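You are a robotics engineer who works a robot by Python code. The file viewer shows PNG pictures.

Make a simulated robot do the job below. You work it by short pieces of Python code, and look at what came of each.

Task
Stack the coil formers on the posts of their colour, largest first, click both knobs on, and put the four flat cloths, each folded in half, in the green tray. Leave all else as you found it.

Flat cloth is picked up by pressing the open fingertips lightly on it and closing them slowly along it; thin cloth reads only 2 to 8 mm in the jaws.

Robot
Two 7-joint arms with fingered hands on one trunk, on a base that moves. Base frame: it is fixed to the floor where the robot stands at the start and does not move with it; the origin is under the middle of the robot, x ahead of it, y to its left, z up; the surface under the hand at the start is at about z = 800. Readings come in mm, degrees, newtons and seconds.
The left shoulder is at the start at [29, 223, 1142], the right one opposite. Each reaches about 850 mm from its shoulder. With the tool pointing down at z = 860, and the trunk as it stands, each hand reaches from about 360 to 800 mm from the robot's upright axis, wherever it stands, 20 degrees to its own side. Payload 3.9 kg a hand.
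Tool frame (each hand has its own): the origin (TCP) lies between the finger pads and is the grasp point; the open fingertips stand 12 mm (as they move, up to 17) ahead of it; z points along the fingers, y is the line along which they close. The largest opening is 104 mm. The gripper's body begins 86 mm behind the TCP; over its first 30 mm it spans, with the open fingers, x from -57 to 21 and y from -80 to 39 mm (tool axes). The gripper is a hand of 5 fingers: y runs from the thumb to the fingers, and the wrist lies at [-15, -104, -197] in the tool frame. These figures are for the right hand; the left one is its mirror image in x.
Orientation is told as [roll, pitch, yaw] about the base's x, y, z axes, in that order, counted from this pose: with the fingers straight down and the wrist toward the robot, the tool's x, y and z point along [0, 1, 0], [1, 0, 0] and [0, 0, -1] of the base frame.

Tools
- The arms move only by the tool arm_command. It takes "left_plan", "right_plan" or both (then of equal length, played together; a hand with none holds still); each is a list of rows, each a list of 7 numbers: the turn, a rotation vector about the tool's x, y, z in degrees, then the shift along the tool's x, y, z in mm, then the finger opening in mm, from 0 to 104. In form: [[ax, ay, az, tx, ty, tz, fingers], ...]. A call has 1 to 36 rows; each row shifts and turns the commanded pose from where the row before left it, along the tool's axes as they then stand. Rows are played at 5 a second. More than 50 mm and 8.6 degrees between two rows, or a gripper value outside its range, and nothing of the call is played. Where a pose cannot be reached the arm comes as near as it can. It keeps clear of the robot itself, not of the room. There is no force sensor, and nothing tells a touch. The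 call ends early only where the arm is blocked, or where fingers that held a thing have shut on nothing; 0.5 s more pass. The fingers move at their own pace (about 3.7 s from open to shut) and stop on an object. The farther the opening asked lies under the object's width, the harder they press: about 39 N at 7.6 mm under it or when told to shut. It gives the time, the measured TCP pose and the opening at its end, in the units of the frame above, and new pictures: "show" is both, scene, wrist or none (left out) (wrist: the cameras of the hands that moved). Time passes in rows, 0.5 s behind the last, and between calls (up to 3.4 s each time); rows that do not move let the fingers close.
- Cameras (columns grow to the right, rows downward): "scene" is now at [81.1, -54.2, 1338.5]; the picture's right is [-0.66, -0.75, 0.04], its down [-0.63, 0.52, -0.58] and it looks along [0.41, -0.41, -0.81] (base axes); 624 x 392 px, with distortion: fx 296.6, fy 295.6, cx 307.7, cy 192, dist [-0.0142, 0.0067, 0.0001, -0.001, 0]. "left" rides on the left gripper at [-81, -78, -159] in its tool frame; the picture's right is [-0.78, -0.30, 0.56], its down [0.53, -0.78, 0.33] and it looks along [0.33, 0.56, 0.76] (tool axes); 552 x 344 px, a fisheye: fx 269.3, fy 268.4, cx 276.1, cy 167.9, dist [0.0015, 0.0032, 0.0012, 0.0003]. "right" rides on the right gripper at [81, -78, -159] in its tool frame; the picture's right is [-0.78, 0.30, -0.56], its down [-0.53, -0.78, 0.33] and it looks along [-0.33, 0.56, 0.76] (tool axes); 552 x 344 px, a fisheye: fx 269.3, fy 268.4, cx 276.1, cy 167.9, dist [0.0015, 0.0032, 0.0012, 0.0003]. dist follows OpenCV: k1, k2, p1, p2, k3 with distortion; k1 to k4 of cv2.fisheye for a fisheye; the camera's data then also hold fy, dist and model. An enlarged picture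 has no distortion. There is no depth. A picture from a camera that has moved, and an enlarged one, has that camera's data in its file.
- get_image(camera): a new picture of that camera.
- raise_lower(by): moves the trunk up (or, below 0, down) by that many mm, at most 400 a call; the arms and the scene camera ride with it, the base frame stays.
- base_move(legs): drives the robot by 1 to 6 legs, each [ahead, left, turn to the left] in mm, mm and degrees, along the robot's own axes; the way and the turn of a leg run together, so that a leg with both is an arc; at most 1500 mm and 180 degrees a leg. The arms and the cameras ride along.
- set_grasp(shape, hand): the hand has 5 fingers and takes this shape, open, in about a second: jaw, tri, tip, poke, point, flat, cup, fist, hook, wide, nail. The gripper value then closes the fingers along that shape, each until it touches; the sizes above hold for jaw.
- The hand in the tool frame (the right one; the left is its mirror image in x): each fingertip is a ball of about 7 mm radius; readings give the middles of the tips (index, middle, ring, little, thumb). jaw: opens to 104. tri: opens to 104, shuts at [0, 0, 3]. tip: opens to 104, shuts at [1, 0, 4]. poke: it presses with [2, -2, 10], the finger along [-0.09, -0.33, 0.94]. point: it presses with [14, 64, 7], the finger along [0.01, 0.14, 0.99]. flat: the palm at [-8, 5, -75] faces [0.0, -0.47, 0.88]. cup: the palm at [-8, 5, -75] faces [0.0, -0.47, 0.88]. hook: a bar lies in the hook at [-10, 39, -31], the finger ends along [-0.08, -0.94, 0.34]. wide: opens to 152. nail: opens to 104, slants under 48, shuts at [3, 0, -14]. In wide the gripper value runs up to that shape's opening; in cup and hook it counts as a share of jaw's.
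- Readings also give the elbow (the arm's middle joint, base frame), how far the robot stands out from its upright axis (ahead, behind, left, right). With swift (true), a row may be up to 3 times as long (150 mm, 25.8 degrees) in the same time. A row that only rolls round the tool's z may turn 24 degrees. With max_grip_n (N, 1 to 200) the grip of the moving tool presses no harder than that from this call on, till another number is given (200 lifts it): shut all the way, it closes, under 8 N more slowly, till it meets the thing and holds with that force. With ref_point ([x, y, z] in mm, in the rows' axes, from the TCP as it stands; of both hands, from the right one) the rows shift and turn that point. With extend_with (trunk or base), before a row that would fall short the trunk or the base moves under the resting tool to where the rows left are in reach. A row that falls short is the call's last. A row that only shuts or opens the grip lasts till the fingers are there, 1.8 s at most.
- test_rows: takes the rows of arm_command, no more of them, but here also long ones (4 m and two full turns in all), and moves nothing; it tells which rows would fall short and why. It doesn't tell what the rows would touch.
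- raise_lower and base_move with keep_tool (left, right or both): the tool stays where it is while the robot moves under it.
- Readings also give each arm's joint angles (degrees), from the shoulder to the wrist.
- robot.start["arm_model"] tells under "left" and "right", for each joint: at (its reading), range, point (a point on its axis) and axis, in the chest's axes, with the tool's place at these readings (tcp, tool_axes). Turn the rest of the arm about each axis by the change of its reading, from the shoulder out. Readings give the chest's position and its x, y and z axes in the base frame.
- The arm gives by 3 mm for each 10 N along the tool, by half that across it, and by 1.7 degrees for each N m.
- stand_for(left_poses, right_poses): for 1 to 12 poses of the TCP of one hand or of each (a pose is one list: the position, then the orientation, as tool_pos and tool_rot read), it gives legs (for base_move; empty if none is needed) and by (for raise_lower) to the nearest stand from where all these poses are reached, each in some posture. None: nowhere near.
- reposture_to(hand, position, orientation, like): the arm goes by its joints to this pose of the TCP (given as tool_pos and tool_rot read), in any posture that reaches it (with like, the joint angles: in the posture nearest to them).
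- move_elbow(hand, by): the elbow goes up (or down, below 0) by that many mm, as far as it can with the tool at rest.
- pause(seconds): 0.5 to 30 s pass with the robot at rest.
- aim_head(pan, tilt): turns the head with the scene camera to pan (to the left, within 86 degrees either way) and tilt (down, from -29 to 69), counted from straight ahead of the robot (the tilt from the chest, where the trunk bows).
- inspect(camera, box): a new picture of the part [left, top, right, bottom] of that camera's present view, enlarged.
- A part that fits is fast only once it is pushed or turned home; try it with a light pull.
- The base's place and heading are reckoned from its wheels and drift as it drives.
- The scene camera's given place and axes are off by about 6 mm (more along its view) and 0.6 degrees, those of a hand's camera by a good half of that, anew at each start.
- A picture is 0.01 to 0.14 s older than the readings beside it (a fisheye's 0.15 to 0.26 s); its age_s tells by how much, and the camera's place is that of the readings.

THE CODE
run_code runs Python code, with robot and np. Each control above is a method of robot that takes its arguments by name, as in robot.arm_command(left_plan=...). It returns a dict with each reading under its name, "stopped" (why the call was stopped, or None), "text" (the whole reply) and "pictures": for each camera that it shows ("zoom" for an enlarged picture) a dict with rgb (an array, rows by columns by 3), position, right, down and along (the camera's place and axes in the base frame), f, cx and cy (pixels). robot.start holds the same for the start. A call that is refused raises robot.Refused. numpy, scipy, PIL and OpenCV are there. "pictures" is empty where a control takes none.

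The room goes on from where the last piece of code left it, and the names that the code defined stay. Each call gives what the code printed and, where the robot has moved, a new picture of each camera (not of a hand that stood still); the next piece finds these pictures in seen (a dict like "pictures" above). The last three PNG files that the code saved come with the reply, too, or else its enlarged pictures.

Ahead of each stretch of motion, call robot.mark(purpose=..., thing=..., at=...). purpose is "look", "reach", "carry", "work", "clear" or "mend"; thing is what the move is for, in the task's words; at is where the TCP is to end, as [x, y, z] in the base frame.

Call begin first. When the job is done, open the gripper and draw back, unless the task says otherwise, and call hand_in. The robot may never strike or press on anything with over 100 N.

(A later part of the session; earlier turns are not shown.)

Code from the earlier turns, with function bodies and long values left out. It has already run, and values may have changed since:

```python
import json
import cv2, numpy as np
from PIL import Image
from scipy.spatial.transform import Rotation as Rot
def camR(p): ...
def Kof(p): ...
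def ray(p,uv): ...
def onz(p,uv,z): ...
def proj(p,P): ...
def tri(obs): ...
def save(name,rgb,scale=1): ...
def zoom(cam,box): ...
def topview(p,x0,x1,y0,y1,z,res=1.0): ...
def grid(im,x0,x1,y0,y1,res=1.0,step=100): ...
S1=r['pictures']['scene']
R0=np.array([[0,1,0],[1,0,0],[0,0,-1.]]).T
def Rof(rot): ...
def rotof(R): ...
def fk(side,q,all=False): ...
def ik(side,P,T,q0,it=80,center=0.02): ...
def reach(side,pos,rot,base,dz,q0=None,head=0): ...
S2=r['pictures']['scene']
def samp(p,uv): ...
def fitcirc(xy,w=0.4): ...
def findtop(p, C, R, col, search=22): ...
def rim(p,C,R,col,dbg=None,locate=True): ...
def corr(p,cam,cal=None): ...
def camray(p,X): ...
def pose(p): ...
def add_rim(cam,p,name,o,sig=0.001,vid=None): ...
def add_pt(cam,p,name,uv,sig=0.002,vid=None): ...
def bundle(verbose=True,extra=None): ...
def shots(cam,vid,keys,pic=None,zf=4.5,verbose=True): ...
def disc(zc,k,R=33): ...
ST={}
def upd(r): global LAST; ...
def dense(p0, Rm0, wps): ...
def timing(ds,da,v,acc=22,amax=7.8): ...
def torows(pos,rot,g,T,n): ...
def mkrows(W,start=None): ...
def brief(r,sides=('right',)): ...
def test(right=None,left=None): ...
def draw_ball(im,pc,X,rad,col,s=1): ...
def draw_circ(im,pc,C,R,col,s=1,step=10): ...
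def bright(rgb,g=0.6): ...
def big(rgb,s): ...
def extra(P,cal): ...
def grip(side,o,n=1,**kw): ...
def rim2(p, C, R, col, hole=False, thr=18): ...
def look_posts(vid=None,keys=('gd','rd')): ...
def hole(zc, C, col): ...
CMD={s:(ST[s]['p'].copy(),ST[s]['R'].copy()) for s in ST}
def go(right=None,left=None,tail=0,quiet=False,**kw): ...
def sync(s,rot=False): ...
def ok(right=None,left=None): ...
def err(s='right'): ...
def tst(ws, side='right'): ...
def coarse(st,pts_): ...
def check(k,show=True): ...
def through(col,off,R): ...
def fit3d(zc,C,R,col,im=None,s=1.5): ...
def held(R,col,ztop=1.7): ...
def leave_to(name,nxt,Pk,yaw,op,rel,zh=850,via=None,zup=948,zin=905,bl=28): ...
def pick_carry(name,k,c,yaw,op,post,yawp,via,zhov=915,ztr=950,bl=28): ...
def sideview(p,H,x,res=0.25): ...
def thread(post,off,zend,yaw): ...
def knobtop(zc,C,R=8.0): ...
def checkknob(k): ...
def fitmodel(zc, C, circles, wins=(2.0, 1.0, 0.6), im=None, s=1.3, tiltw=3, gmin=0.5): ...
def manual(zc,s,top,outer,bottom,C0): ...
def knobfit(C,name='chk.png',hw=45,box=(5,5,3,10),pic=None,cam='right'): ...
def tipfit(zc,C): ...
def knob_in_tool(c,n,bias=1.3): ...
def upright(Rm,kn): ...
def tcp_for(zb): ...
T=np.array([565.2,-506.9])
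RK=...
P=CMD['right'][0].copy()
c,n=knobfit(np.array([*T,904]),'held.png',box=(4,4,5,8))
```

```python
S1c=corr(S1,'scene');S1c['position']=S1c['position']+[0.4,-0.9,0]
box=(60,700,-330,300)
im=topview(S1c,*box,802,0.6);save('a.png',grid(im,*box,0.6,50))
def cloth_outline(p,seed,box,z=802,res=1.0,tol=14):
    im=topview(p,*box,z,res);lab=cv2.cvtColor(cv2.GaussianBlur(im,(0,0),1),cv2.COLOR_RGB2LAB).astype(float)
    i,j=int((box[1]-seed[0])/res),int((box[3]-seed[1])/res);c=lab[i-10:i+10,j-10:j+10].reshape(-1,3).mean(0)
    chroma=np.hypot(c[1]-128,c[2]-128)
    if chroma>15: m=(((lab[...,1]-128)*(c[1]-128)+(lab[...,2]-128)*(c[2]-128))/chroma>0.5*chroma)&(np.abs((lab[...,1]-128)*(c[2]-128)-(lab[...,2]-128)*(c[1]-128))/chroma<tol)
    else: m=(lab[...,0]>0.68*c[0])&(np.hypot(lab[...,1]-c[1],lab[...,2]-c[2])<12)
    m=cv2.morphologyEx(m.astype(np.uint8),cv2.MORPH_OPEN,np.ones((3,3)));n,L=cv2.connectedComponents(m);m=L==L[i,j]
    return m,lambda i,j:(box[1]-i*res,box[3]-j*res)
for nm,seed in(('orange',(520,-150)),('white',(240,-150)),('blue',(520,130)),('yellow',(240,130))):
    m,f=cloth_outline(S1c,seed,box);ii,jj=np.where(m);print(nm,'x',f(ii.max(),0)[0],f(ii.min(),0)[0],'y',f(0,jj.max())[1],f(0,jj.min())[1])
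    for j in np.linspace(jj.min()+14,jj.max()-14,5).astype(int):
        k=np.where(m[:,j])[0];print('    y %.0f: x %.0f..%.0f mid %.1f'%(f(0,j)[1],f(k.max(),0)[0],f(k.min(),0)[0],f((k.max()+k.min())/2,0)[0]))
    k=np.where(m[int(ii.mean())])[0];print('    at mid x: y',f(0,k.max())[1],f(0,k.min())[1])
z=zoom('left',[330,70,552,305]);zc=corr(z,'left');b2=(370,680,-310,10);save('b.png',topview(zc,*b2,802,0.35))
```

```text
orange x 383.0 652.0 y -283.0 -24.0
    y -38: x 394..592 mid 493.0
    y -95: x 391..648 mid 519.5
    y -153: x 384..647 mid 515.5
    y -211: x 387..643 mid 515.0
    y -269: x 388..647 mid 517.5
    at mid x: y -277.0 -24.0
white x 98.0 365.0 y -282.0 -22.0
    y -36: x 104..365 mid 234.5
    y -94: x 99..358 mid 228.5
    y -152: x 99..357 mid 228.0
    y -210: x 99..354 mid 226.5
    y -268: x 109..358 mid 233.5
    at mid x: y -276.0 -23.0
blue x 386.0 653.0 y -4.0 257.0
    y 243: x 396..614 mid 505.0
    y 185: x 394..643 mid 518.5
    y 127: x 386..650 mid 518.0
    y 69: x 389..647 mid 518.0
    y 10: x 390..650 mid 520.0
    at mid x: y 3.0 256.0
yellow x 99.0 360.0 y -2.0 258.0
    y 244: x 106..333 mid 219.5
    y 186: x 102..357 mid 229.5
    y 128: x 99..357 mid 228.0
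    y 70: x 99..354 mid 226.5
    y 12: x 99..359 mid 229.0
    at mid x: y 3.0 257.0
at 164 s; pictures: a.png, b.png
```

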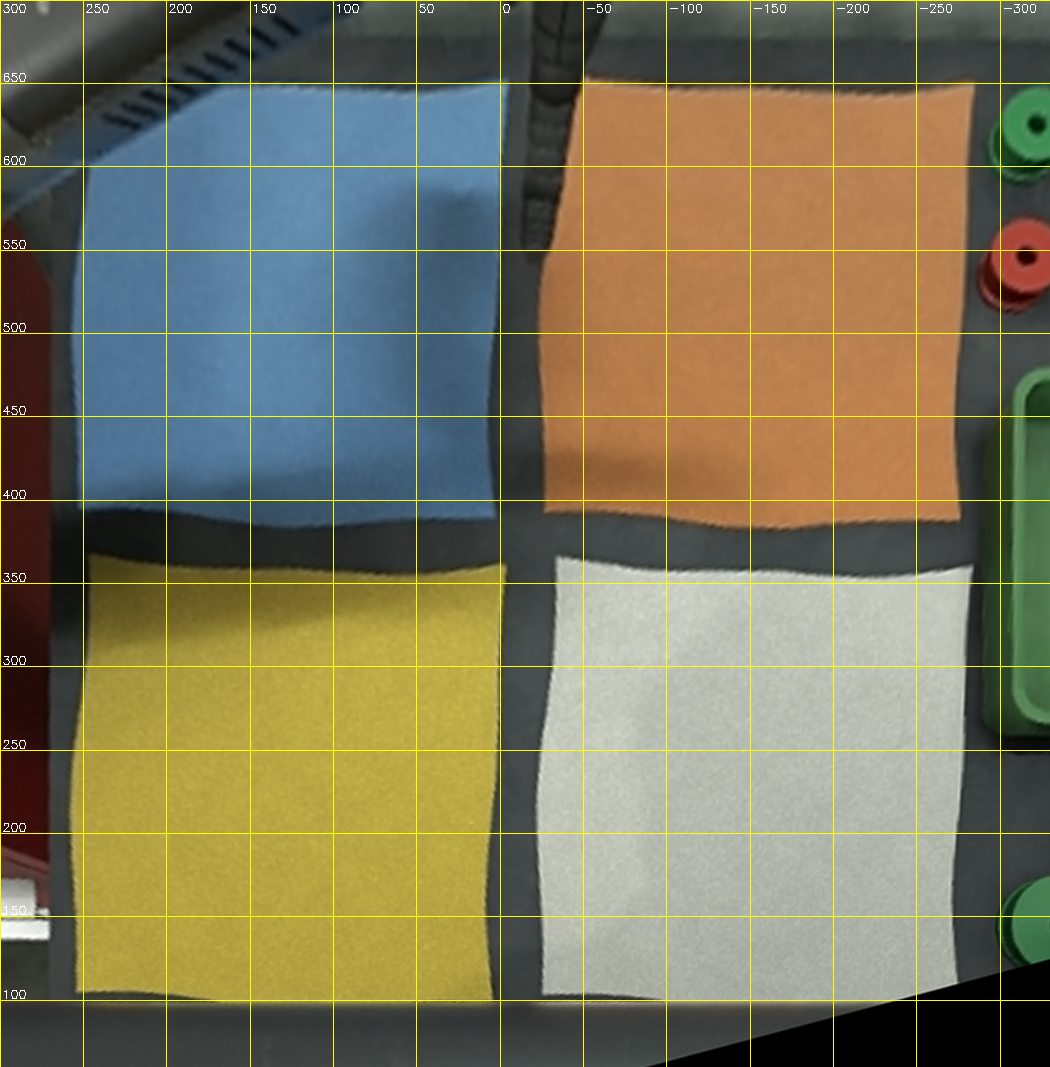

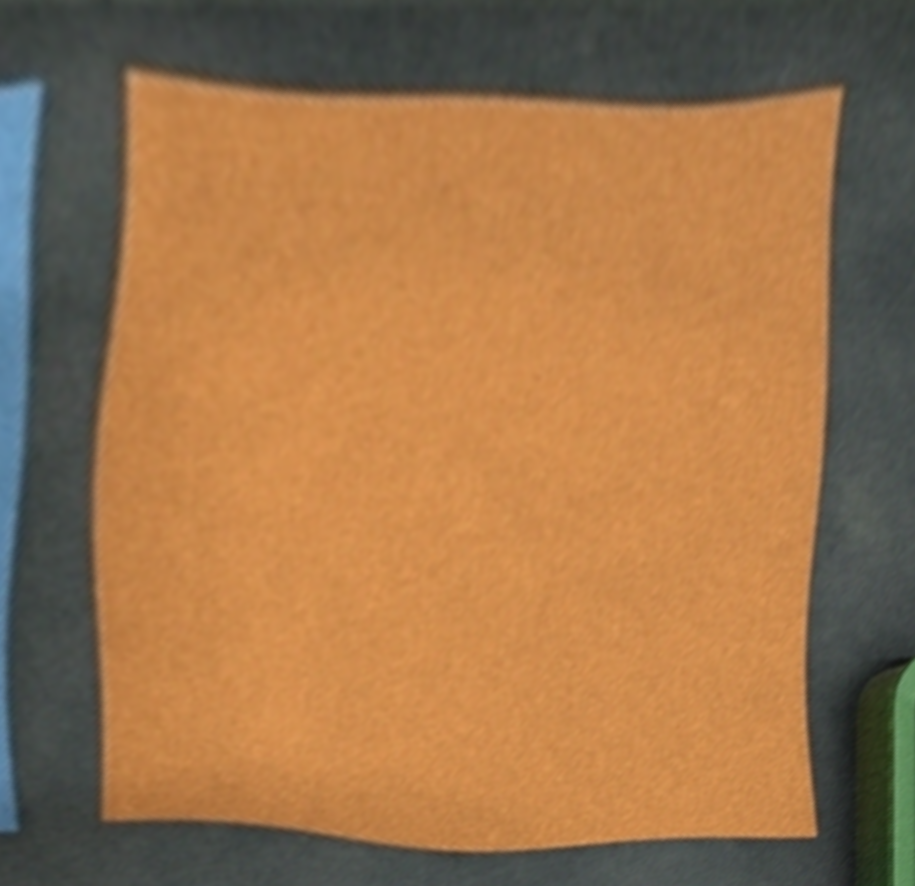

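```python
import os,glob
print(os.getcwd(),[f for f in sorted(os.listdir('.')) if 'zoom' not in f][:120])
def chest(base,zc,head=0):
    f=(1269.7-zc)/125.7;pitch=3.7*f;Rb=Rot.from_euler('z',head,degrees=True).as_matrix()
    return Rb@np.array([-30+18.4*f,0,zc])+[base[0],base[1],0],Rb@Rot.from_euler('y',pitch,degrees=True).as_matrix()
Q0={'right':[45,55,-65,85,35,-55,60],'left':[55.8,25,-50,97,18,-80,52]}
def reach2(side,pos,rot,base,zc,head=0,q0=None):
    ch,ca=chest(base,zc,head);P=ca.T@(np.array(pos,float)-ch);T_=ca.T@Rof(rot)
    q,e,a,m,pts_=ik(side,P,T_,q0 if q0 is not None else Q0[side],it=50)
    return (m if (e<2 and a<1) else -e-a),q,ch+ca@pts_[3]
D=97;YW=12
def both(x,y,z,base,zc,head=0,pitch=0):
    l=reach2('left',[x,y+D,z],[0,pitch,-YW],base,zc,head);r_=reach2('right',[x,y-D,z],[0,pitch,YW],base,zc,head);return l,r_
T_={'orange':(517,-152,813),'blue':(519,128,813),'blueUp':(490,110,975),'white':(229,-152,813),'whiteUp':(250,-170,975),'yellow':(229,128,813),'yelUp':(250,110,975),'trayHi':(425,-441,985),'trayLo':(320,-441,822)}
print(list(T_))
for base,zc,head in[((-20,-3),1270,0),((-20,-60),1220,0),((-60,-80),1200,0),((-60,-80),1150,0),((-120,-100),1200,0),((-170,-120),1200,0),((-170,-120),1270,0),((-220,-140),1200,0),((-100,-60),1170,0)]:
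    print(base,zc,head,' '.join('%d/%d'%tuple(b[0] for b in both(*v,base,zc,head)) for v in T_.values()))
```

```text
/workdir/runs/start0 ['.link', '.mark', '.new', '.shown', 'a.png', 'b.png', 'c.png', 'chk.png', 'held.png', 'now.json', 'pics', 'printed.txt', 's2.png', 'thr.png', 'top.png']
['orange', 'blue', 'blueUp', 'white', 'whiteUp', 'yellow', 'yelUp', 'trayHi', 'trayLo']
(-20, -3) 1270 0 25/62 61/30 38/36 27/13 4/-53 12/27 -74/8 -187/59 -218/34
(-20, -60) 1220 0 36/53 56/23 36/32 15/2 4/-121 6/15 -104/14 -64/45 -59/40
(-60, -80) 1200 0 37/58 63/17 43/26 13/4 6/-60 9/14 -30/21 -34/49 -11/39
(-60, -80) 1150 0 39/53 57/20 38/27 6/-32 5/-66 1/6 -40/20 -29/48 -8/34
(-120, -100) 1200 0 33/48 56/-29 45/17 19/13 13/3 19/21 8/23 -47/55 1/46
(-170, -120) 1200 0 26/36 26/-106 48/0 26/22 20/14 28/20 20/23 -94/53 2/53
(-170, -120) 1270 0 -24/-7 -33/-116 53/-19 37/33 25/19 40/18 24/23 -164/61 -43/65
(-220, -140) 1200 0 -32/-33 -56/-138 33/-98 33/32 28/25 39/15 32/20 -185/52 1/63
(-100, -60) 1170 0 31/57 59/17 40/27 16/5 13/-8 8/14 1/22 -124/51 -68/45
at 164 s; pictures: none, as the robot has not moved
```

```python
print([f for f in sorted(os.listdir('pics')) if 'right' in f][:14])
print(list(T_))
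for base,zc,head in[((-60,-60),1200,-20),((-60,-60),1200,-30),((-100,-120),1200,-15),((-100,-120),1200,-25),((-100,-200),1200,0),((-100,-200),1200,-10),((-150,-200),1220,-10),((-150,-280),1220,0),((-180,-200),1240,-15),((-170,-120),1230,-25)]:
    print(base,zc,head,' '.join('%d/%d'%tuple(b[0] for b in both(*v,base,zc,head)) for v in T_.values()))
```

```text
['000_right.json', '000_right.png', '001_right.json', '001_right.png', '014_right.json', '014_right.png', '027_right.json', '027_right.png', '042_right.json', '042_right.png', '057_right.json', '057_right.png', '067_right.json', '067_right.png']
['orange', 'blue', 'blueUp', 'white', 'whiteUp', 'yellow', 'yelUp', 'trayHi', 'trayLo']
(-60, -60) 1200 -20 42/32 45/-120 28/4 6/15 -23/7 1/17 -167/14 18/51 14/57
(-60, -60) 1200 -30 40/16 40/-281 22/-94 2/22 -67/15 1/12 -141/7 17/50 16/66
(-100, -120) 1200 -15 50/25 64/-304 45/-83 6/20 -21/11 12/9 -3/8 22/51 20/51
(-100, -120) 1200 -25 49/6 57/-1551 38/-252 1/26 -71/19 11/3 -29/1 20/51 19/61
(-100, -200) 1200 0 47/38 49/-145 48/-29 10/16 1/5 27/5 17/7 18/43 20/31
(-100, -200) 1200 -10 55/23 62/-357 52/-230 4/21 -44/12 24/-15 12/-9 26/50 24/38
(-150, -200) 1220 -10 54/-14 37/-306 52/-317 15/33 4/23 33/-35 20/0 27/52 28/52
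(-150, -280) 1220 0 46/11 -56/-306 38/-302 21/29 10/23 50/-134 38/-66 27/49 30/38
(-180, -200) 1240 -15 54/-87 18/-382 55/-391 20/38 7/34 38/-115 24/-67 31/48 31/61
(-170, -120) 1230 -25 59/-115 60/-448 57/-394 14/42 2/36 22/-9 8/0 30/16 29/51
at 164 s; pictures: none, as the robot has not moved
```

```python
def loadpic(f):
    j=json.load(open('pics/'+f+'.json'));p={k:(np.array(v) if isinstance(v,list) else v) for k,v in j.items()};p['rgb']=np.array(Image.open('pics/'+f+'.png').convert('RGB'));return p
RP_={}
for f in sorted(os.listdir('pics')):
    if f.endswith('_right.json'):
        j=json.load(open('pics/'+f))
        if j['position'][0]<230:RP_[f[:-5]]=j['position']
print(list(j.keys()));print(RP_)
```

```text
['position', 'right', 'down', 'along', 'f', 'cx', 'cy', 'fy', 'dist', 'model', 'age_s']
{'000_right': [203.2, -336.1, 1117.0], '001_right': [203.2, -336.1, 1117.0], '014_right': [203.4, -335.9, 1117.0], '027_right': [203.4, -335.9, 1117.0], '042_right': [203.4, -335.8, 1117.0], '057_right': [203.4, -336.4, 1241.7], '067_right': [203.4, -336.4, 1241.7], '068_right': [203.4, -336.4, 1241.7], '081_right': [130.2, -336.5, 1242.2], '090_right': [130.2, -336.5, 1242.2], '091_right': [130.2, -336.5, 1242.2], '101_right': [130.2, -336.5, 1242.2], '115_right': [131.4, -336.3, 1242.2], '118_right': [64.2, -243.6, 1020.7], '126_right': [64.2, -243.6, 1020.7], '127_right': [64.2, -243.6, 1020.7], '132_right': [64.9, -243.5, 974.1], '182_right': [28.1, -396.7, 1006.8], '187_right': [28.1, -396.7, 1006.8], '195_right': [28.1, -396.7, 1006.8], '197_right': [68.3, -396.8, 1003.5], '199_right': [68.3, -396.8, 1003.5], '204_right': [67.9, -397.0, 972.8], '217_right': [67.9, -397.0, 972.8], '230_right': [67.9, -397.0, 972.8], '367_right': [171.1, -464.3, 1007.9], '369_right':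 [171.1, -464.3, 1007.9]}
at 164 s; pictures: none, as the robot has not moved
```

```python
def topfish(p,x0,x1,y0,y1,z,res):
    xs=np.arange(x1,x0,-res);ys=np.arange(y1,y0,-res);Y,X=np.meshgrid(ys,xs)
    uv=proj(p,np.c_[X.ravel(),Y.ravel(),np.full(X.size,z)]).astype(np.float32)
    return cv2.remap(np.asarray(p['rgb']),uv[:,0].reshape(X.shape),uv[:,1].reshape(X.shape),cv2.INTER_CUBIC)
bx=(-500,400,-1100,400)
ims=[grid(bright(topfish(corr(loadpic(f),'right'),*bx,0,2.5),.55),*bx,2.5,200) for f in('118_right','182_right','197_right','081_right')]
save('a.png',np.vstack([np.hstack(ims[:2]),np.hstack(ims[2:])]))
save('b.png',np.vstack([big(bright(loadpic(f)['rgb'],.55),2) for f in('182_right','197_right')]))
```

```text
at 164 s; pictures: a.png, b.png
```

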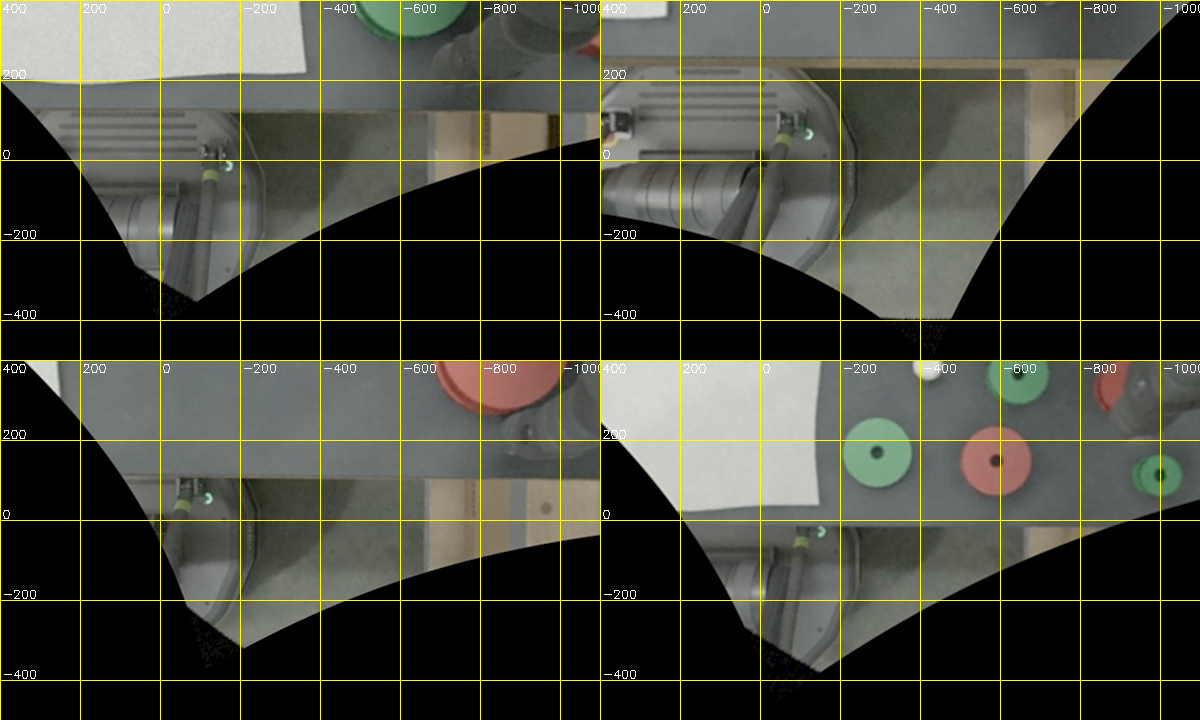

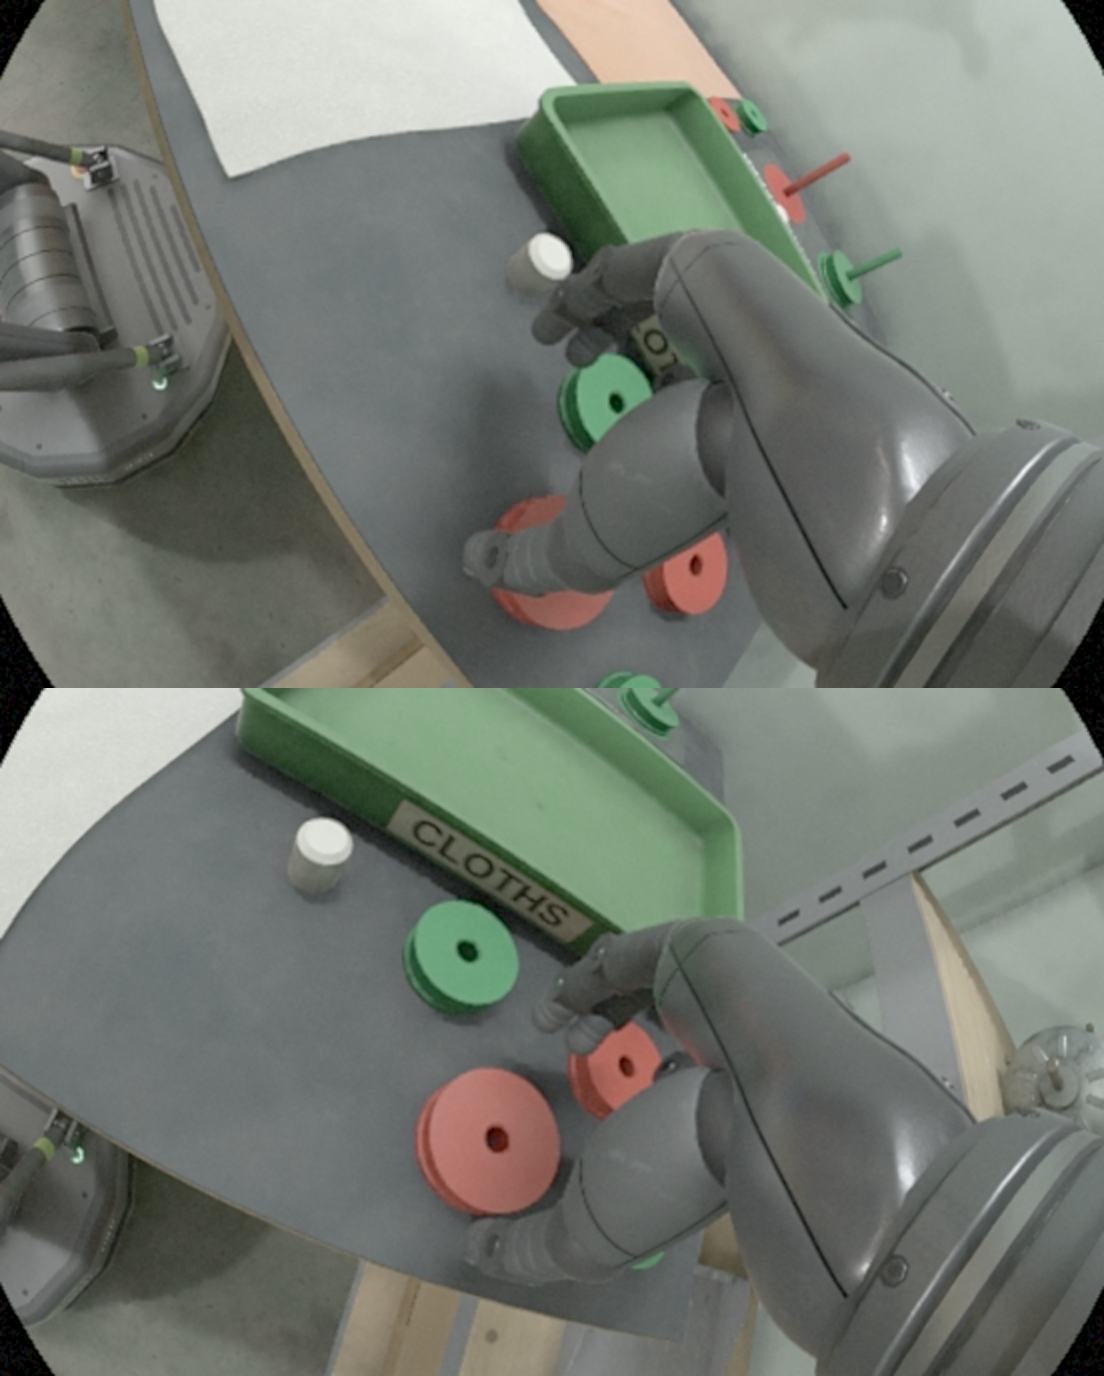

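```python
Sn=corr(robot.get_image(camera='scene')['pictures']['scene'],'scene')
H1=corr(loadpic('197_right'),'right');H2=corr(loadpic('182_right'),'right');S2c=corr(S2,'scene')
def az(p,uv):
    d=ray(p,uv)[0];return p['position'][:2],d[:2]/np.linalg.norm(d[:2])
L=[az(Sn,(313,50)),az(H1,(470,73.5)),az(S2c,(326,50)),az(corr(loadpic('367_right'),'right'),(187,5))]
def cross2(L):
    A=np.zeros((2,2));b=np.zeros(2)
    for o,d in L:M=np.eye(2)-np.outer(d,d);A+=M;b+=M@o
    return np.linalg.solve(A,b)
print(cross2(L[:2]),cross2(L[1:3]),L)
def onY(p,uv,y):
    d=ray(p,uv)[0];o=p['position'];return o+d*(y-o[1])/d[1]
save('a.png',big(Sn['rgb'],2))
def frontview(p,y,x0,x1,z0,z1,res):
    xs=np.arange(x1,x0,-res);zs=np.arange(z1,z0,-res);X,Z=np.meshgrid(xs,zs)
    P=np.c_[X.ravel(),np.full(X.size,y),Z.ravel()];uv=proj(p,P).astype(np.float32);uv[(P-p['position'])@p['along']<20]=-1
    im=bright(cv2.remap(np.asarray(p['rgb']),uv[:,0].reshape(X.shape),uv[:,1].reshape(X.shape),cv2.INTER_CUBIC),.7)
    for x in range(x0,x1,100):cc=int((x1-x)/res);cv2.line(im,(cc,0),(cc,im.shape[0]),(255,255,0),1);cv2.putText(im,str(x),(cc+2,12),0,0.4,(255,255,255),1)
    for z in range(z0,z1,100):rr=int((z1-z)/res);cv2.line(im,(0,rr),(im.shape[1],rr),(255,255,0),1);cv2.putText(im,str(z),(2,rr-2),0,0.4,(255,255,255),1)
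    return im
save('b.png',np.hstack([frontview(p,-665,-500,600,300,1500,2.0) for p in(Sn,corr(loadpic('367_right'),'right'))]))
```

```text
[ 373.  -654.8] [ 374.1 -655.8] [(array([ 21.1, -72.1]), array([ 0.5, -0.9])), (array([  70.8, -401.6]), array([ 0.8, -0.6])), (array([ 68.1, -70. ]), array([ 0.5, -0.9])), (array([ 168. , -468.7]), array([ 0.7, -0.7]))]
at 164 s; pictures: a.png, b.png
```

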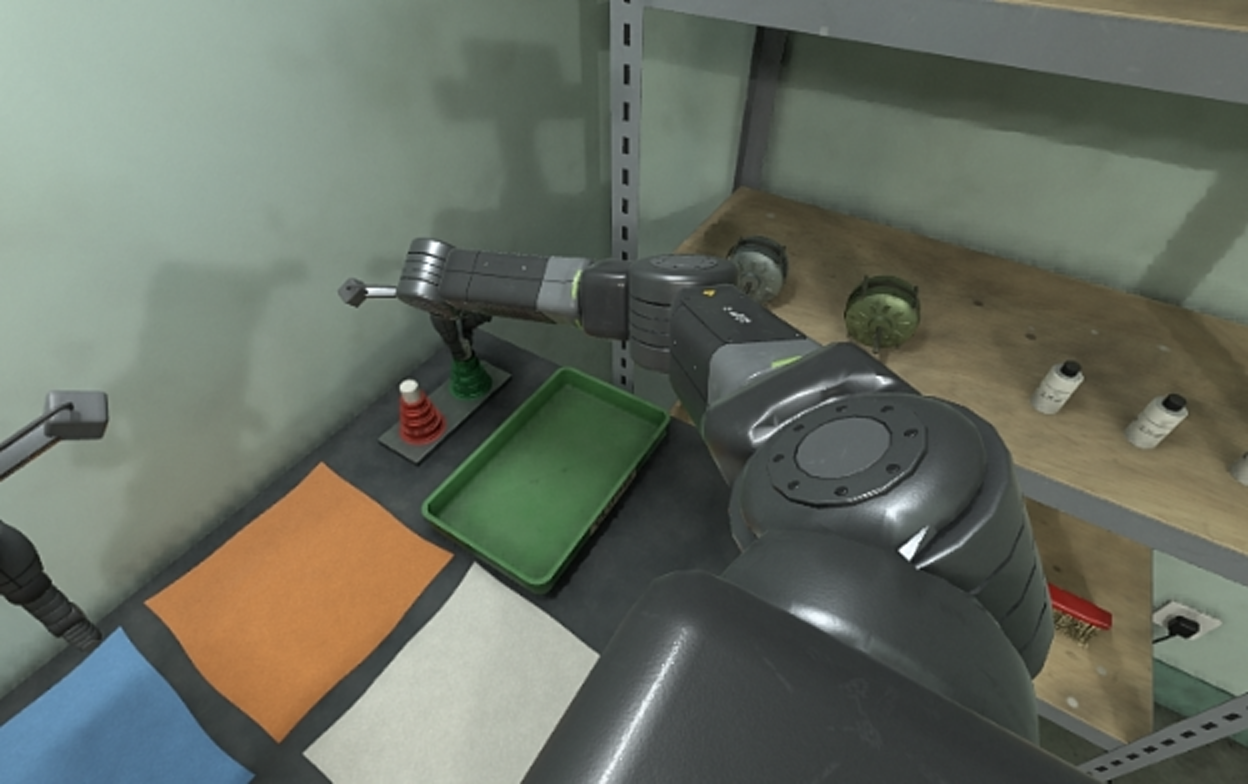

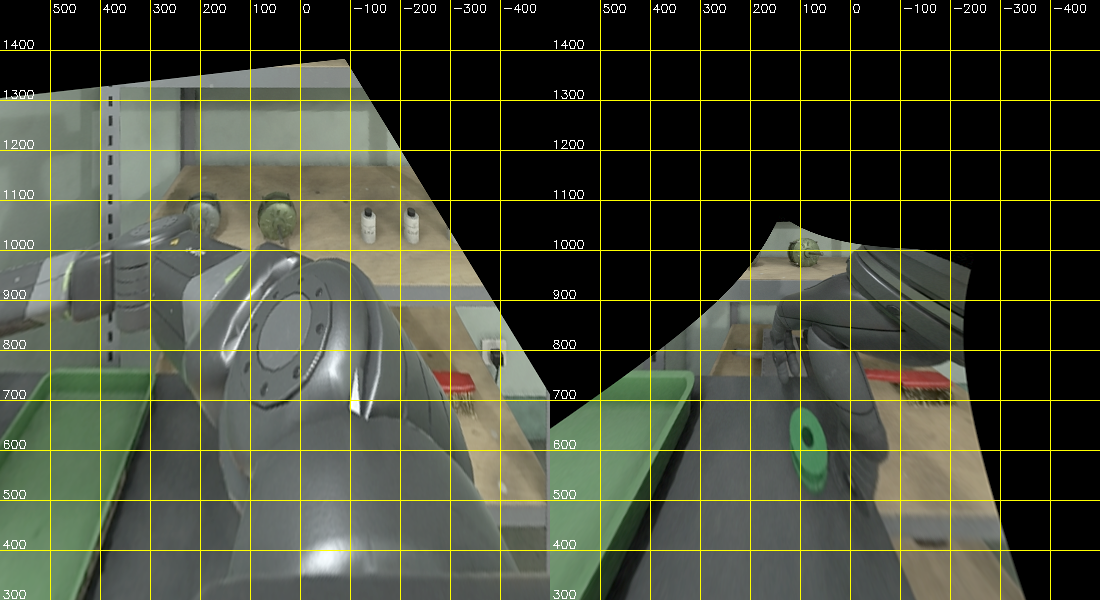

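```python
T_={'orange':(517,-152,813,0),'blue':(519,128,813,0),'blueUp':(500,110,975,0),'white':(229,-152,813,0),'whiteUp':(290,-200,975,0),'yellow':(229,128,813,0),'yelUp':(280,100,975,0),'trayHi':(425,-441,985,0),'trayLo':(320,-441,822,-15)}
print(list(T_))
for base,zc,head in[((-40,-35),1220,-30),((-80,-35),1220,-30),((-80,-35),1270,-30),((-80,-35),1170,-30),((-120,-35),1220,-30),((-80,-25),1220,-22),((-120,-25),1220,-22),((-60,-55),1220,-38),((-120,-35),1270,-30),((-40,-10),1220,0),((-80,-10),1220,0),((-120,-10),1220,0),((-120,-10),1270,0),((-80,-10),1270,0),((-80,-10),1220,12)]:
    o=[both(*v[:3],base,zc,head,v[3]) for v in T_.values()]
    print(base,zc,head,' '.join('%d/%d'%tuple(b[0] for b in oo) for oo in o),'| elbows',o[-1][0][2].round(),o[-1][1][2].round())
```

```text
['orange', 'blue', 'blueUp', 'white', 'whiteUp', 'yellow', 'yelUp', 'trayHi', 'trayLo']
(-40, -35) 1220 -30 40/21 37/-216 19/-31 7/22 2/22 1/19 -218/14 18/51 14/64 | elbows [212.   2. 955.] [-110. -527. 1072.]
(-80, -35) 1220 -30 44/2 45/-324 28/-119 9/29 6/31 3/16 -146/14 22/37 17/65 | elbows [198.   4. 967.] [-111. -515. 1061.]
(-80, -35) 1270 -30 51/-45 53/-357 31/-144 18/37 5/35 12/17 -93/15 24/27 15/52 | elbows [ 183.    4. 1016.] [ -95. -483. 1079.]
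(-80, -35) 1170 -30 38/15 38/-266 26/-106 1/22 4/29 -46/14 -153/13 19/42 17/67 | elbows [211.  -3. 923.] [-120. -535. 1037.]
(-120, -35) 1220 -30 48/-60 54/-364 36/-253 12/37 11/40 6/13 -70/12 25/-13 19/54 | elbows [179.   5. 981.] [-107. -496. 1054.]
(-80, -25) 1220 -22 45/25 49/-1496 32/2 14/24 13/25 3/22 -112/22 13/50 9/61 | elbows [185.   5. 993.] [-109. -530. 1077.]
(-120, -25) 1220 -22 50/-19 59/-266 42/-90 18/31 14/33 7/20 -37/21 11/30 10/62 | elbows [ 162.    4. 1008.] [-110. -515. 1065.]
(-60, -55) 1220 -38 37/-67 39/-352 21/-203 3/30 -31/32 5/11 -134/5 14/34 20/57 | elbows [202.  -1. 931.] [-112. -515. 1056.]
(-120, -35) 1270 -30 56/-100 62/-376 40/-293 21/45 10/44 15/14 -27/13 23/-28 17/39 | elbows [ 161.    2. 1028.] [ -86. -461. 1080.]
(-40, -10) 1220 0 28/58 59/30 41/35 19/6 17/1 5/18 -35/10 -196/58 -161/52 | elbows [157.  68. 987.] [ -18. -559. 1218.]
(-80, -10) 1220 0 23/61 58/25 42/35 21/11 19/8 10/21 3/17 -169/59 -176/57 | elbows [ 139.   68. 1006.] [ -43. -558. 1195.]
(-120, -10) 1220 0 17/55 52/18 45/31 25/17 21/16 16/25 10/23 -314/55 -195/50 | elbows [ 116.   68. 1024.] [ -53. -554. 1183.]
(-120, -10) 1270 0 4/46 45/5 50/29 34/25 22/20 25/34 14/25 -237/59 -281/56 | elbows [  93.   68. 1058.] [ -37. -543. 1199.]
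(-80, -10) 1270 0 19/57 54/20 48/33 31/20 17/12 19/30 7/20 -179/65 -252/66 | elbows [ 115.   68. 1043.] [ -34. -550. 1203.]
(-80, -10) 1220 12 5/57 40/42 45/35 25/5 18/1 17/16 12/8 -347/48 -265/3 | elbows [ 84. 105. 978.] [ -64. -544. 1168.]
at 164 s; pictures: none, as the robot has not moved
```

```python
Ln=robot.get_image(camera='left')['pictures']['left']
zl=zoom('left',[0,170,280,344]);
save('a.png',big(bright(S1['rgb'][:300,:320],.7),3.2));save('b.png',big(bright(Ln['rgb'],.6),2));save('c.png',big(bright(zl['rgb'],.6),1.6))
print([ (f[:-5],json.load(open('pics/'+f))['position']) for f in sorted(os.listdir('pics')) if f.endswith('_left.json')][:12])
```

```text
[('000_left', [424.5, -93.8, 1091.8]), ('001_left', [424.5, -93.8, 1091.8]), ('014_left', [424.8, -93.5, 1091.9]), ('027_left', [424.8, -93.5, 1091.9]), ('042_left', [424.8, -93.4, 1091.9]), ('064_left', [424.6, -94.0, 1215.7]), ('068_left', [424.6, -94.0, 1215.7]), ('091_left', [352.2, -94.6, 1216.8]), ('108_left', [352.2, -94.6, 1216.8]), ('115_left', [353.4, -94.3, 1216.7]), ('127_left', [353.2, -94.4, 1216.8]), ('132_left', [353.3, -94.4, 1216.7])]
at 164 s; pictures: a.png, b.png, c.png
```

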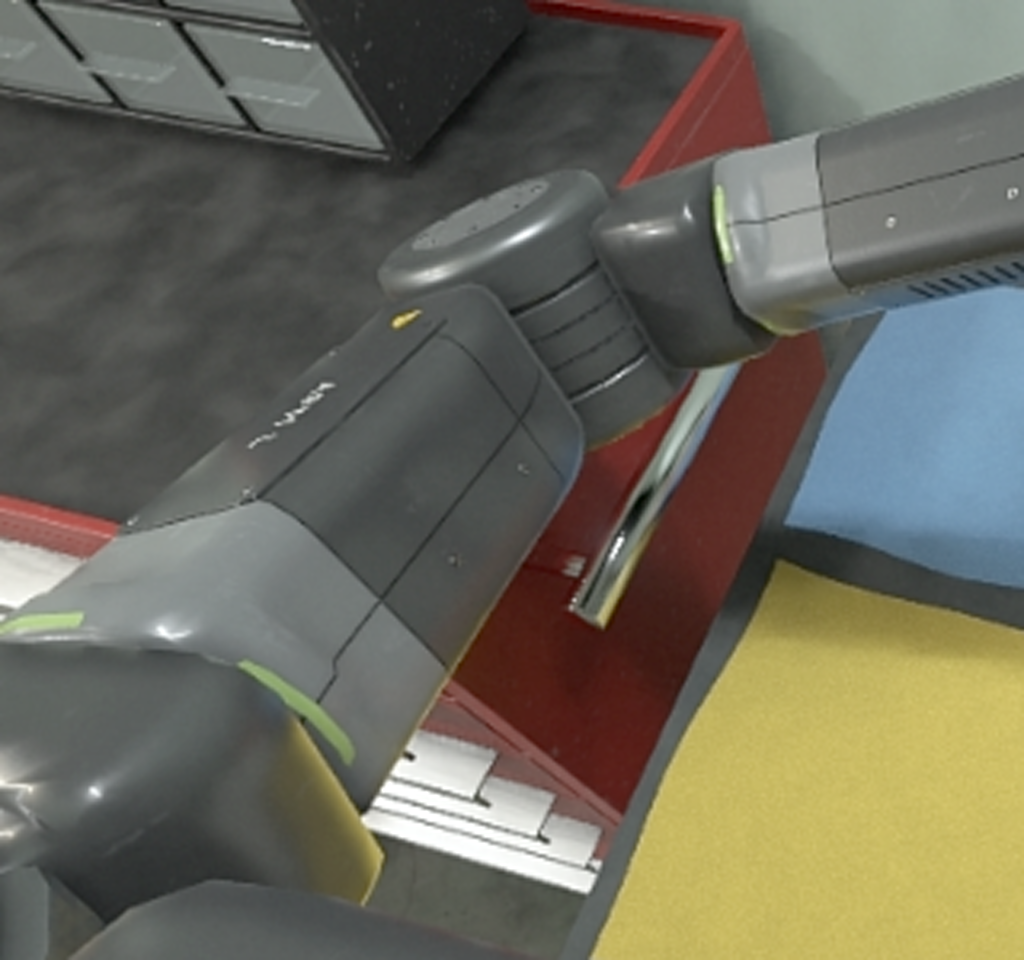

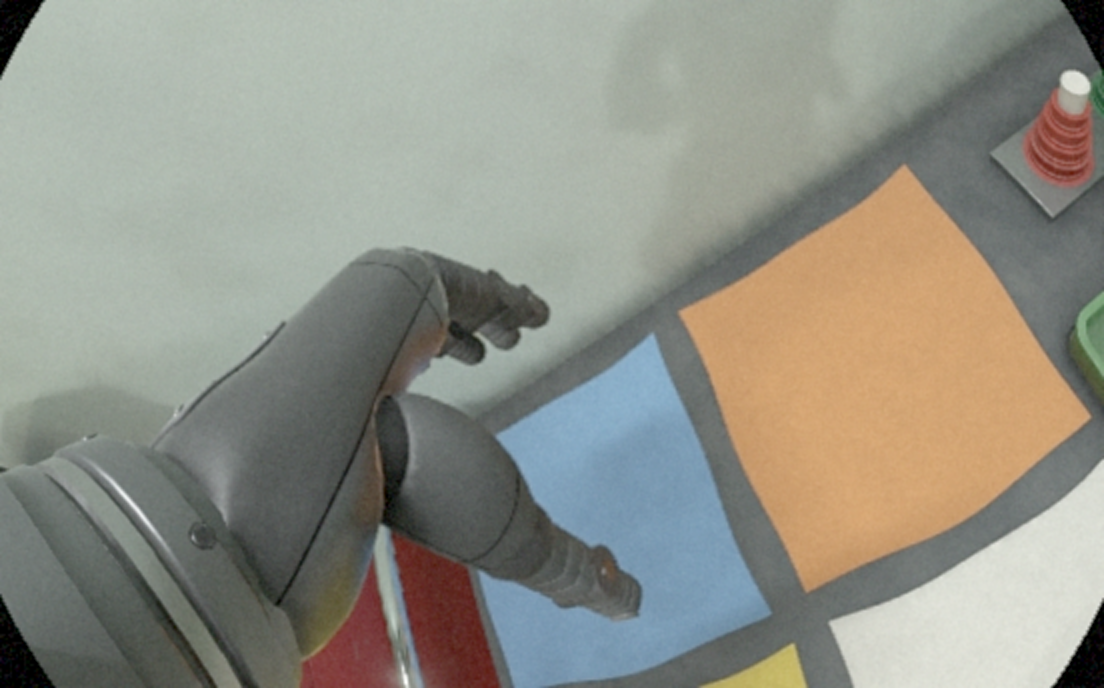

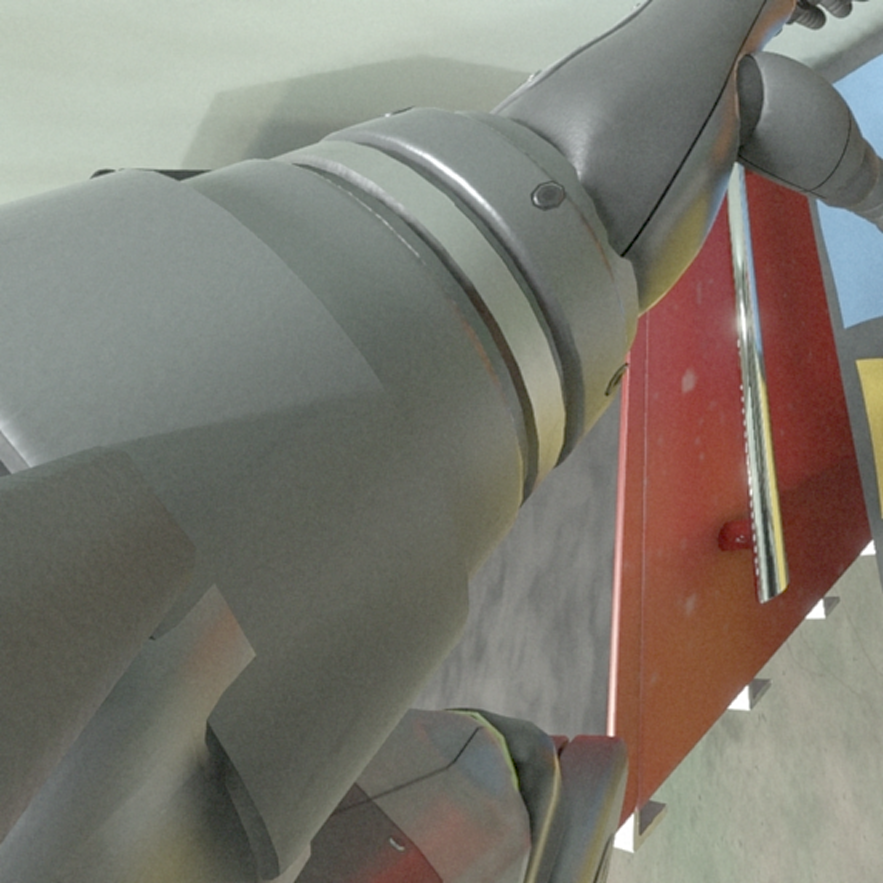

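```python
zlc=corr(zl,'left')
print('handle end',tri([(S1c,(587/3.2,618/3.2)),(zlc,(773/1.6,598/1.6))]))
# top rim (line along x): intersect the two planes
def yz(p,uv):
    d=ray(p,uv)[0];return p['position'][1:],d[1:]/np.linalg.norm(d[1:])
print('rim y,z',cross2([yz(S1c,(738/3.2,25/3.2)),yz(zlc,(620/1.6,600/1.6))]))
zr=cross2([yz(S1c,(738/3.2,25/3.2)),yz(zlc,(620/1.6,600/1.6))])[1]
print('far corner',onz(S1c,(738/3.2,25/3.2),zr),'front rim',onz(S1c,(60/3.2,515/3.2),zr),'organiser corner',onz(S1c,(400/3.2,160/3.2),zr-10))
for nm,v in(('blue',(519,128,813)),('yellow',(229,128,813))):
    for base,zc in(((-20,-3),1270),((-100,-10),1220)):
        o=both(*v,base,zc);print(nm,base,[ (round(b[0]),b[2].round()) for b in o])
```

```text
handle end (array([260.9, 294.5, 890. ]), [0.5351091047676273, 0.5351091047675927])
rim y,z [349.8 970.2]
far corner [664.4 349.8 970.2] front rim [217.4 514.1 970.2] organiser corner [499.  510.2 960.2]
blue (-20, -3) [(61, array([ 163.,  412., 1066.])), (30, array([ 243., -246., 1064.]))]
blue (-100, -10) [(55, array([ 141.,  376., 1041.])), (23, array([ 204., -211., 1062.]))]
yellow (-20, -3) [(13, array([  -1.,  513., 1118.])), (27, array([  74., -299.,  963.]))]
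yellow (-100, -10) [(14, array([ -40.,  505., 1071.])), (24, array([ 100., -302.,  957.]))]
at 164 s; pictures: none, as the robot has not moved
```

```python
CMD['left']=(ST['left']['p'].copy(),ST['left']['R'].copy());print(ST['left']['p'],rotof(ST['left']['R']))
def coarse(st,pts_,g=30.):
    rows=[];p,Rm=st
    for P_,ro in pts_:
        R2=Rof(ro) if np.ndim(ro)==1 else ro;P_=np.array(P_,float);rows.append([*map(float,np.degrees(Rot.from_matrix(Rm.T@R2).as_rotvec())),*map(float,Rm.T@(P_-p)),g]);p,Rm=P_,R2
    return rows
for d in(150,170,185,200,210,220,235):
    R_=coarse(CMD['right'],[([565,-506,960],[0,0,-52]),([517,-152-d/2,900],[0,0,0]),([517,-152-d/2,813],[0,0,0])])
    L_=coarse(CMD['left'],[([500,-11,1000],[0,0,0]),([517,-152+d/2,900],[0,0,0]),([517,-152+d/2,813],[0,0,0])])
    t=robot.test_rows(left_plan=L_,right_plan=R_);print(d,[l[:230] for l in t['text'].split('\n') if 'fingertips' not in l])
save('a.png',bright(zoom('scene',[0,180,75,235])['rgb'],.8),1.3)
```

```text
[ 485.9  -11.9 1057.3] [0.2 0.1 0. ]
150 ['every row is in reach']
170 ['every row is in reach']
185 ['every row is in reach']
200 ['every row is in reach']
210 ['every row is in reach']
220 ['every row is in reach']
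235 ['every row is in reach']
at 164 s; pictures: scene, a.png
```

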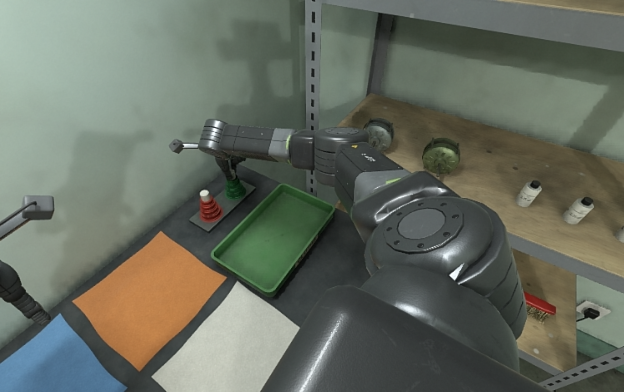

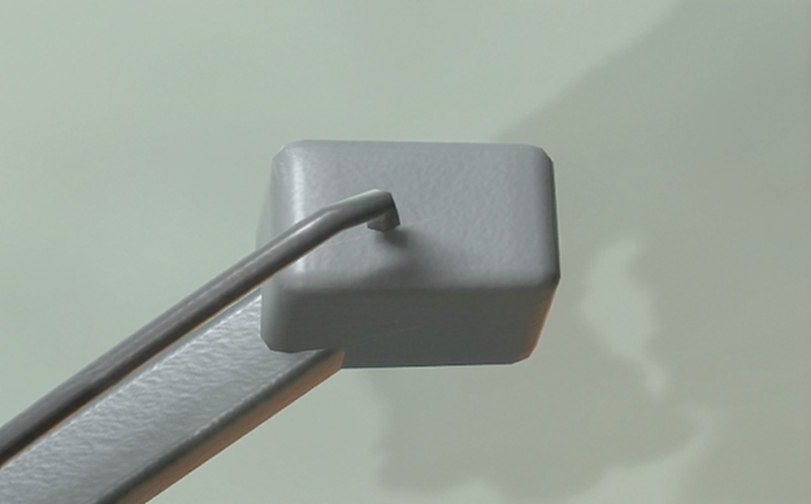

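```python
def HR(side,roll,toe,pitch=0):
    s=1 if side=='right' else -1
    # roll: wrist outward; toe: fingers inward
    return Rot.from_euler('y',pitch,degrees=True).as_matrix()@Rot.from_euler('x',s*roll,degrees=True).as_matrix()@Rot.from_euler('z',s*toe,degrees=True).as_matrix()@R0
def camgap(pl,Rl,pr,Rr): return np.linalg.norm((pl+Rl@np.array([-84.5,-83,-166]))-(pr+Rr@np.array([84.5,-83,-166])))
RL_=HR('left',0,1);RR_=HR('right',5.5,7.5)
print(rotof(RL_),rotof(RR_),RR_@[-15,-104,-197],'camera centres apart',camgap(np.array([519,212,813]),RL_,np.array([519,22,813]),RR_))
P=CMD['right'][0].copy();P[2]=892.8
wr=[([P[0]-3,P[1],965],[0,0,-50],44,35,35),([520,-230,960],[0,0,-15],44,48,80),([519,22,900],RR_,44,45,35),([519,22,838],RR_,44,25)]
wl=[([490,20,1045],[0,0,0],44,35,25),([505,150,990],RL_,44,48,50),([519,212,930],RL_,44,45,25),([519,212,838],RL_,44,25)]
print(ok(right=wr+[([519,22,810],RR_,44,25)],left=wl+[([519,212,810],RL_,44,25)]))
robot.mark(purpose='clear',thing='knob',at=[float(P[0]),float(P[1]),950])
r=go(right=[(P,RK,40,6)],tail=3)
c,n=knobfit(np.array([*T,903.5]),'held.png',box=(4,4,4,8))
robot.mark(purpose='reach',thing='blue cloth',at=[519,212,813])
r=upd(robot.set_grasp(shape='tri',hand='left'));brief(r,['left'])
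```

```text
[ 0.  0. -1.] [ 5.5 -0.7  7.5] [-101.2  -47.2  193.4] camera centres apart 51.41711410174531
True
right err [ 1.7 -0.1  0. ] rows 4 t 165.0 stopped: None
  right [565.5, -506.2, 892.8] [-0.1, 0.0, -52.0] open 39.9 q [56.8, 47.8, -62.6, 59.7, 35.0, -64.7, 71.1] elbow [191.0, -454.0, 1149.0] 
   tips [[7.6, 27.3, 4.1], [-8.5, 27.0, 4.7], [-24.4, -7.3, -60.0], [-37.0, -7.7, -66.4], [-0.1, -27.9, 2.8]]
  !! ["right joints allow a turn about the tool's z of: [40.0, -80.0]"]
knob top [ 565.4 -506.6  902.4] tilt [1.  0.4] bottom [ 565.2 -506.2  878.4] score 0.87
t 165.9 stopped: None
  left [485.1, -11.4, 1057.6] [0.1, 0.1, 0.0] open 102.1 q [55.8, 5.4, -50.1, 97.9, 18.4, -105.5, 52.9] elbow [269.0, 238.0, 1096.0] 
   tips [[-7.9, 57.9, 3.1], [9.1, 58.6, 3.8], [25.5, -7.6, -53.6], [36.5, -8.7, -56.1], [-0.2, -58.8, 1.8]]
at 166 s; pictures: scene, right, held.png
```

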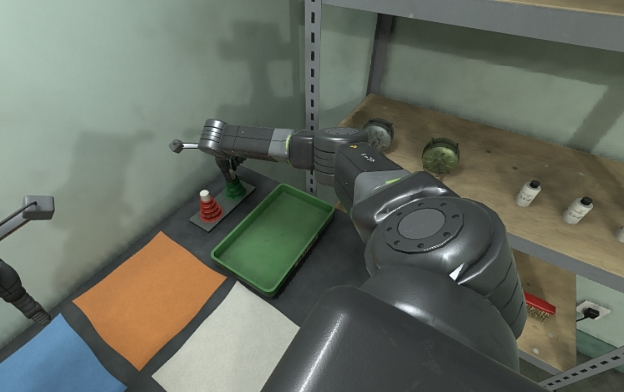

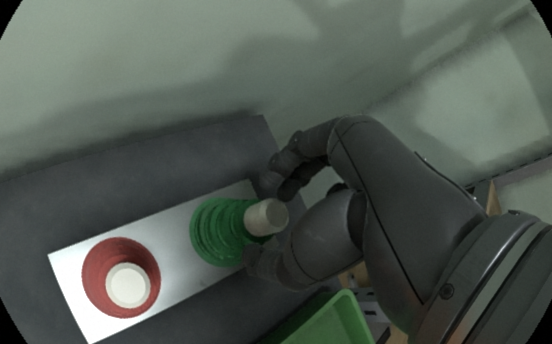

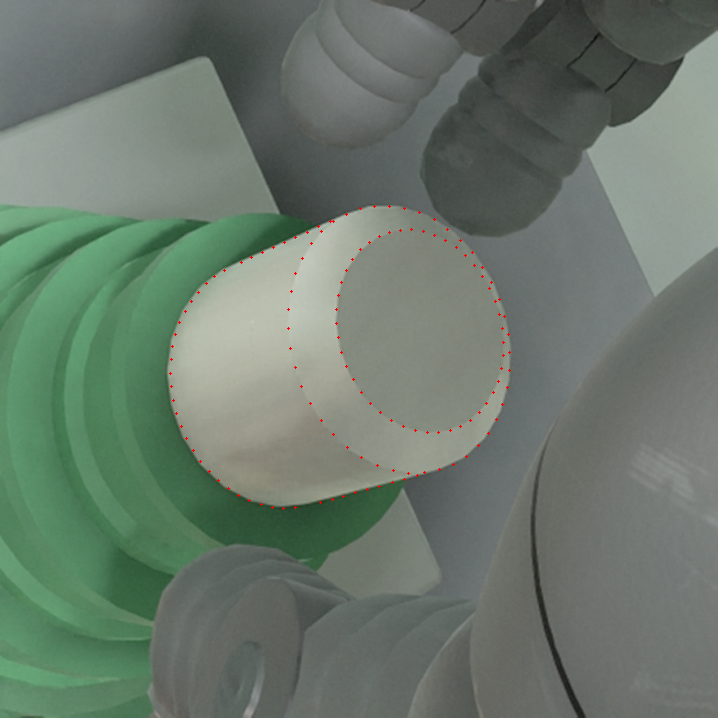

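```python
def mingap(wl,wr):
    a=dense(*CMD['left'],wl);b=dense(*CMD['right'],wr)
    return min(camgap(a[0][i],a[1][i].as_matrix(),b[0][i],b[1][i].as_matrix()) for i in range(0,len(a[0]),3))
P=CMD['right'][0]
wr=[([P[0]-3,P[1],965],[0,0,-50],44,35,35),([520,-230,960],[0,0,-15],44,48,80),([519,22,895],RR_,44,45)]
wl=[([490,20,1045],[0,0,0],44,35,25),([510,170,985],RL_,44,48,50),([519,210,895],RL_,44,45)]
print(mingap(wl,wr),ok(right=wr,left=wl))
robot.mark(purpose='reach',thing='blue cloth',at=[519,22,813])
r=go(right=wr,left=wl,tail=1);print(r['stands out'])
r=upd(robot.aim_head(pan=14,tilt=52))
```

```text
49.46375202252035 True
right err [ 1.6  0.  -1.2] left err [-2.1  0.9  0.8] rows 16 t 170.1 stopped: None
  right [520.6, 22.0, 893.8] [5.1, -1.0, 7.5] open 44.1 q [57.4, 14.6, -76.0, 81.6, 27.2, -65.8, 64.3] elbow [265.0, -287.0, 1100.0] 
   tips [[7.8, 29.7, 3.9], [-7.3, 29.4, 3.8], [-25.2, -7.4, -56.1], [-36.0, -8.2, -61.7], [-1.0, -29.8, 3.1]]
  left [516.9, 210.9, 895.8] [-0.4, -0.1, -1.1] open 43.9 q [38.1, 37.1, -46.6, 95.1, 27.8, -68.6, 41.5] elbow [168.0, 408.0, 1066.0] 
   tips [[-9.3, 29.0, 4.0], [8.2, 29.0, 4.1], [25.0, -6.8, -55.2], [37.5, -8.0, -61.6], [0.5, -29.8, 3.0]]
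  !! ["left joints allow a turn about the tool's z of: [130.0, -140.0]", "right joints allow a turn about the tool's z of: [90.0, -100.0]"]
[610.0, 310.0, 490.0, 360.0]
at 172 s; pictures: scene, right, left
```

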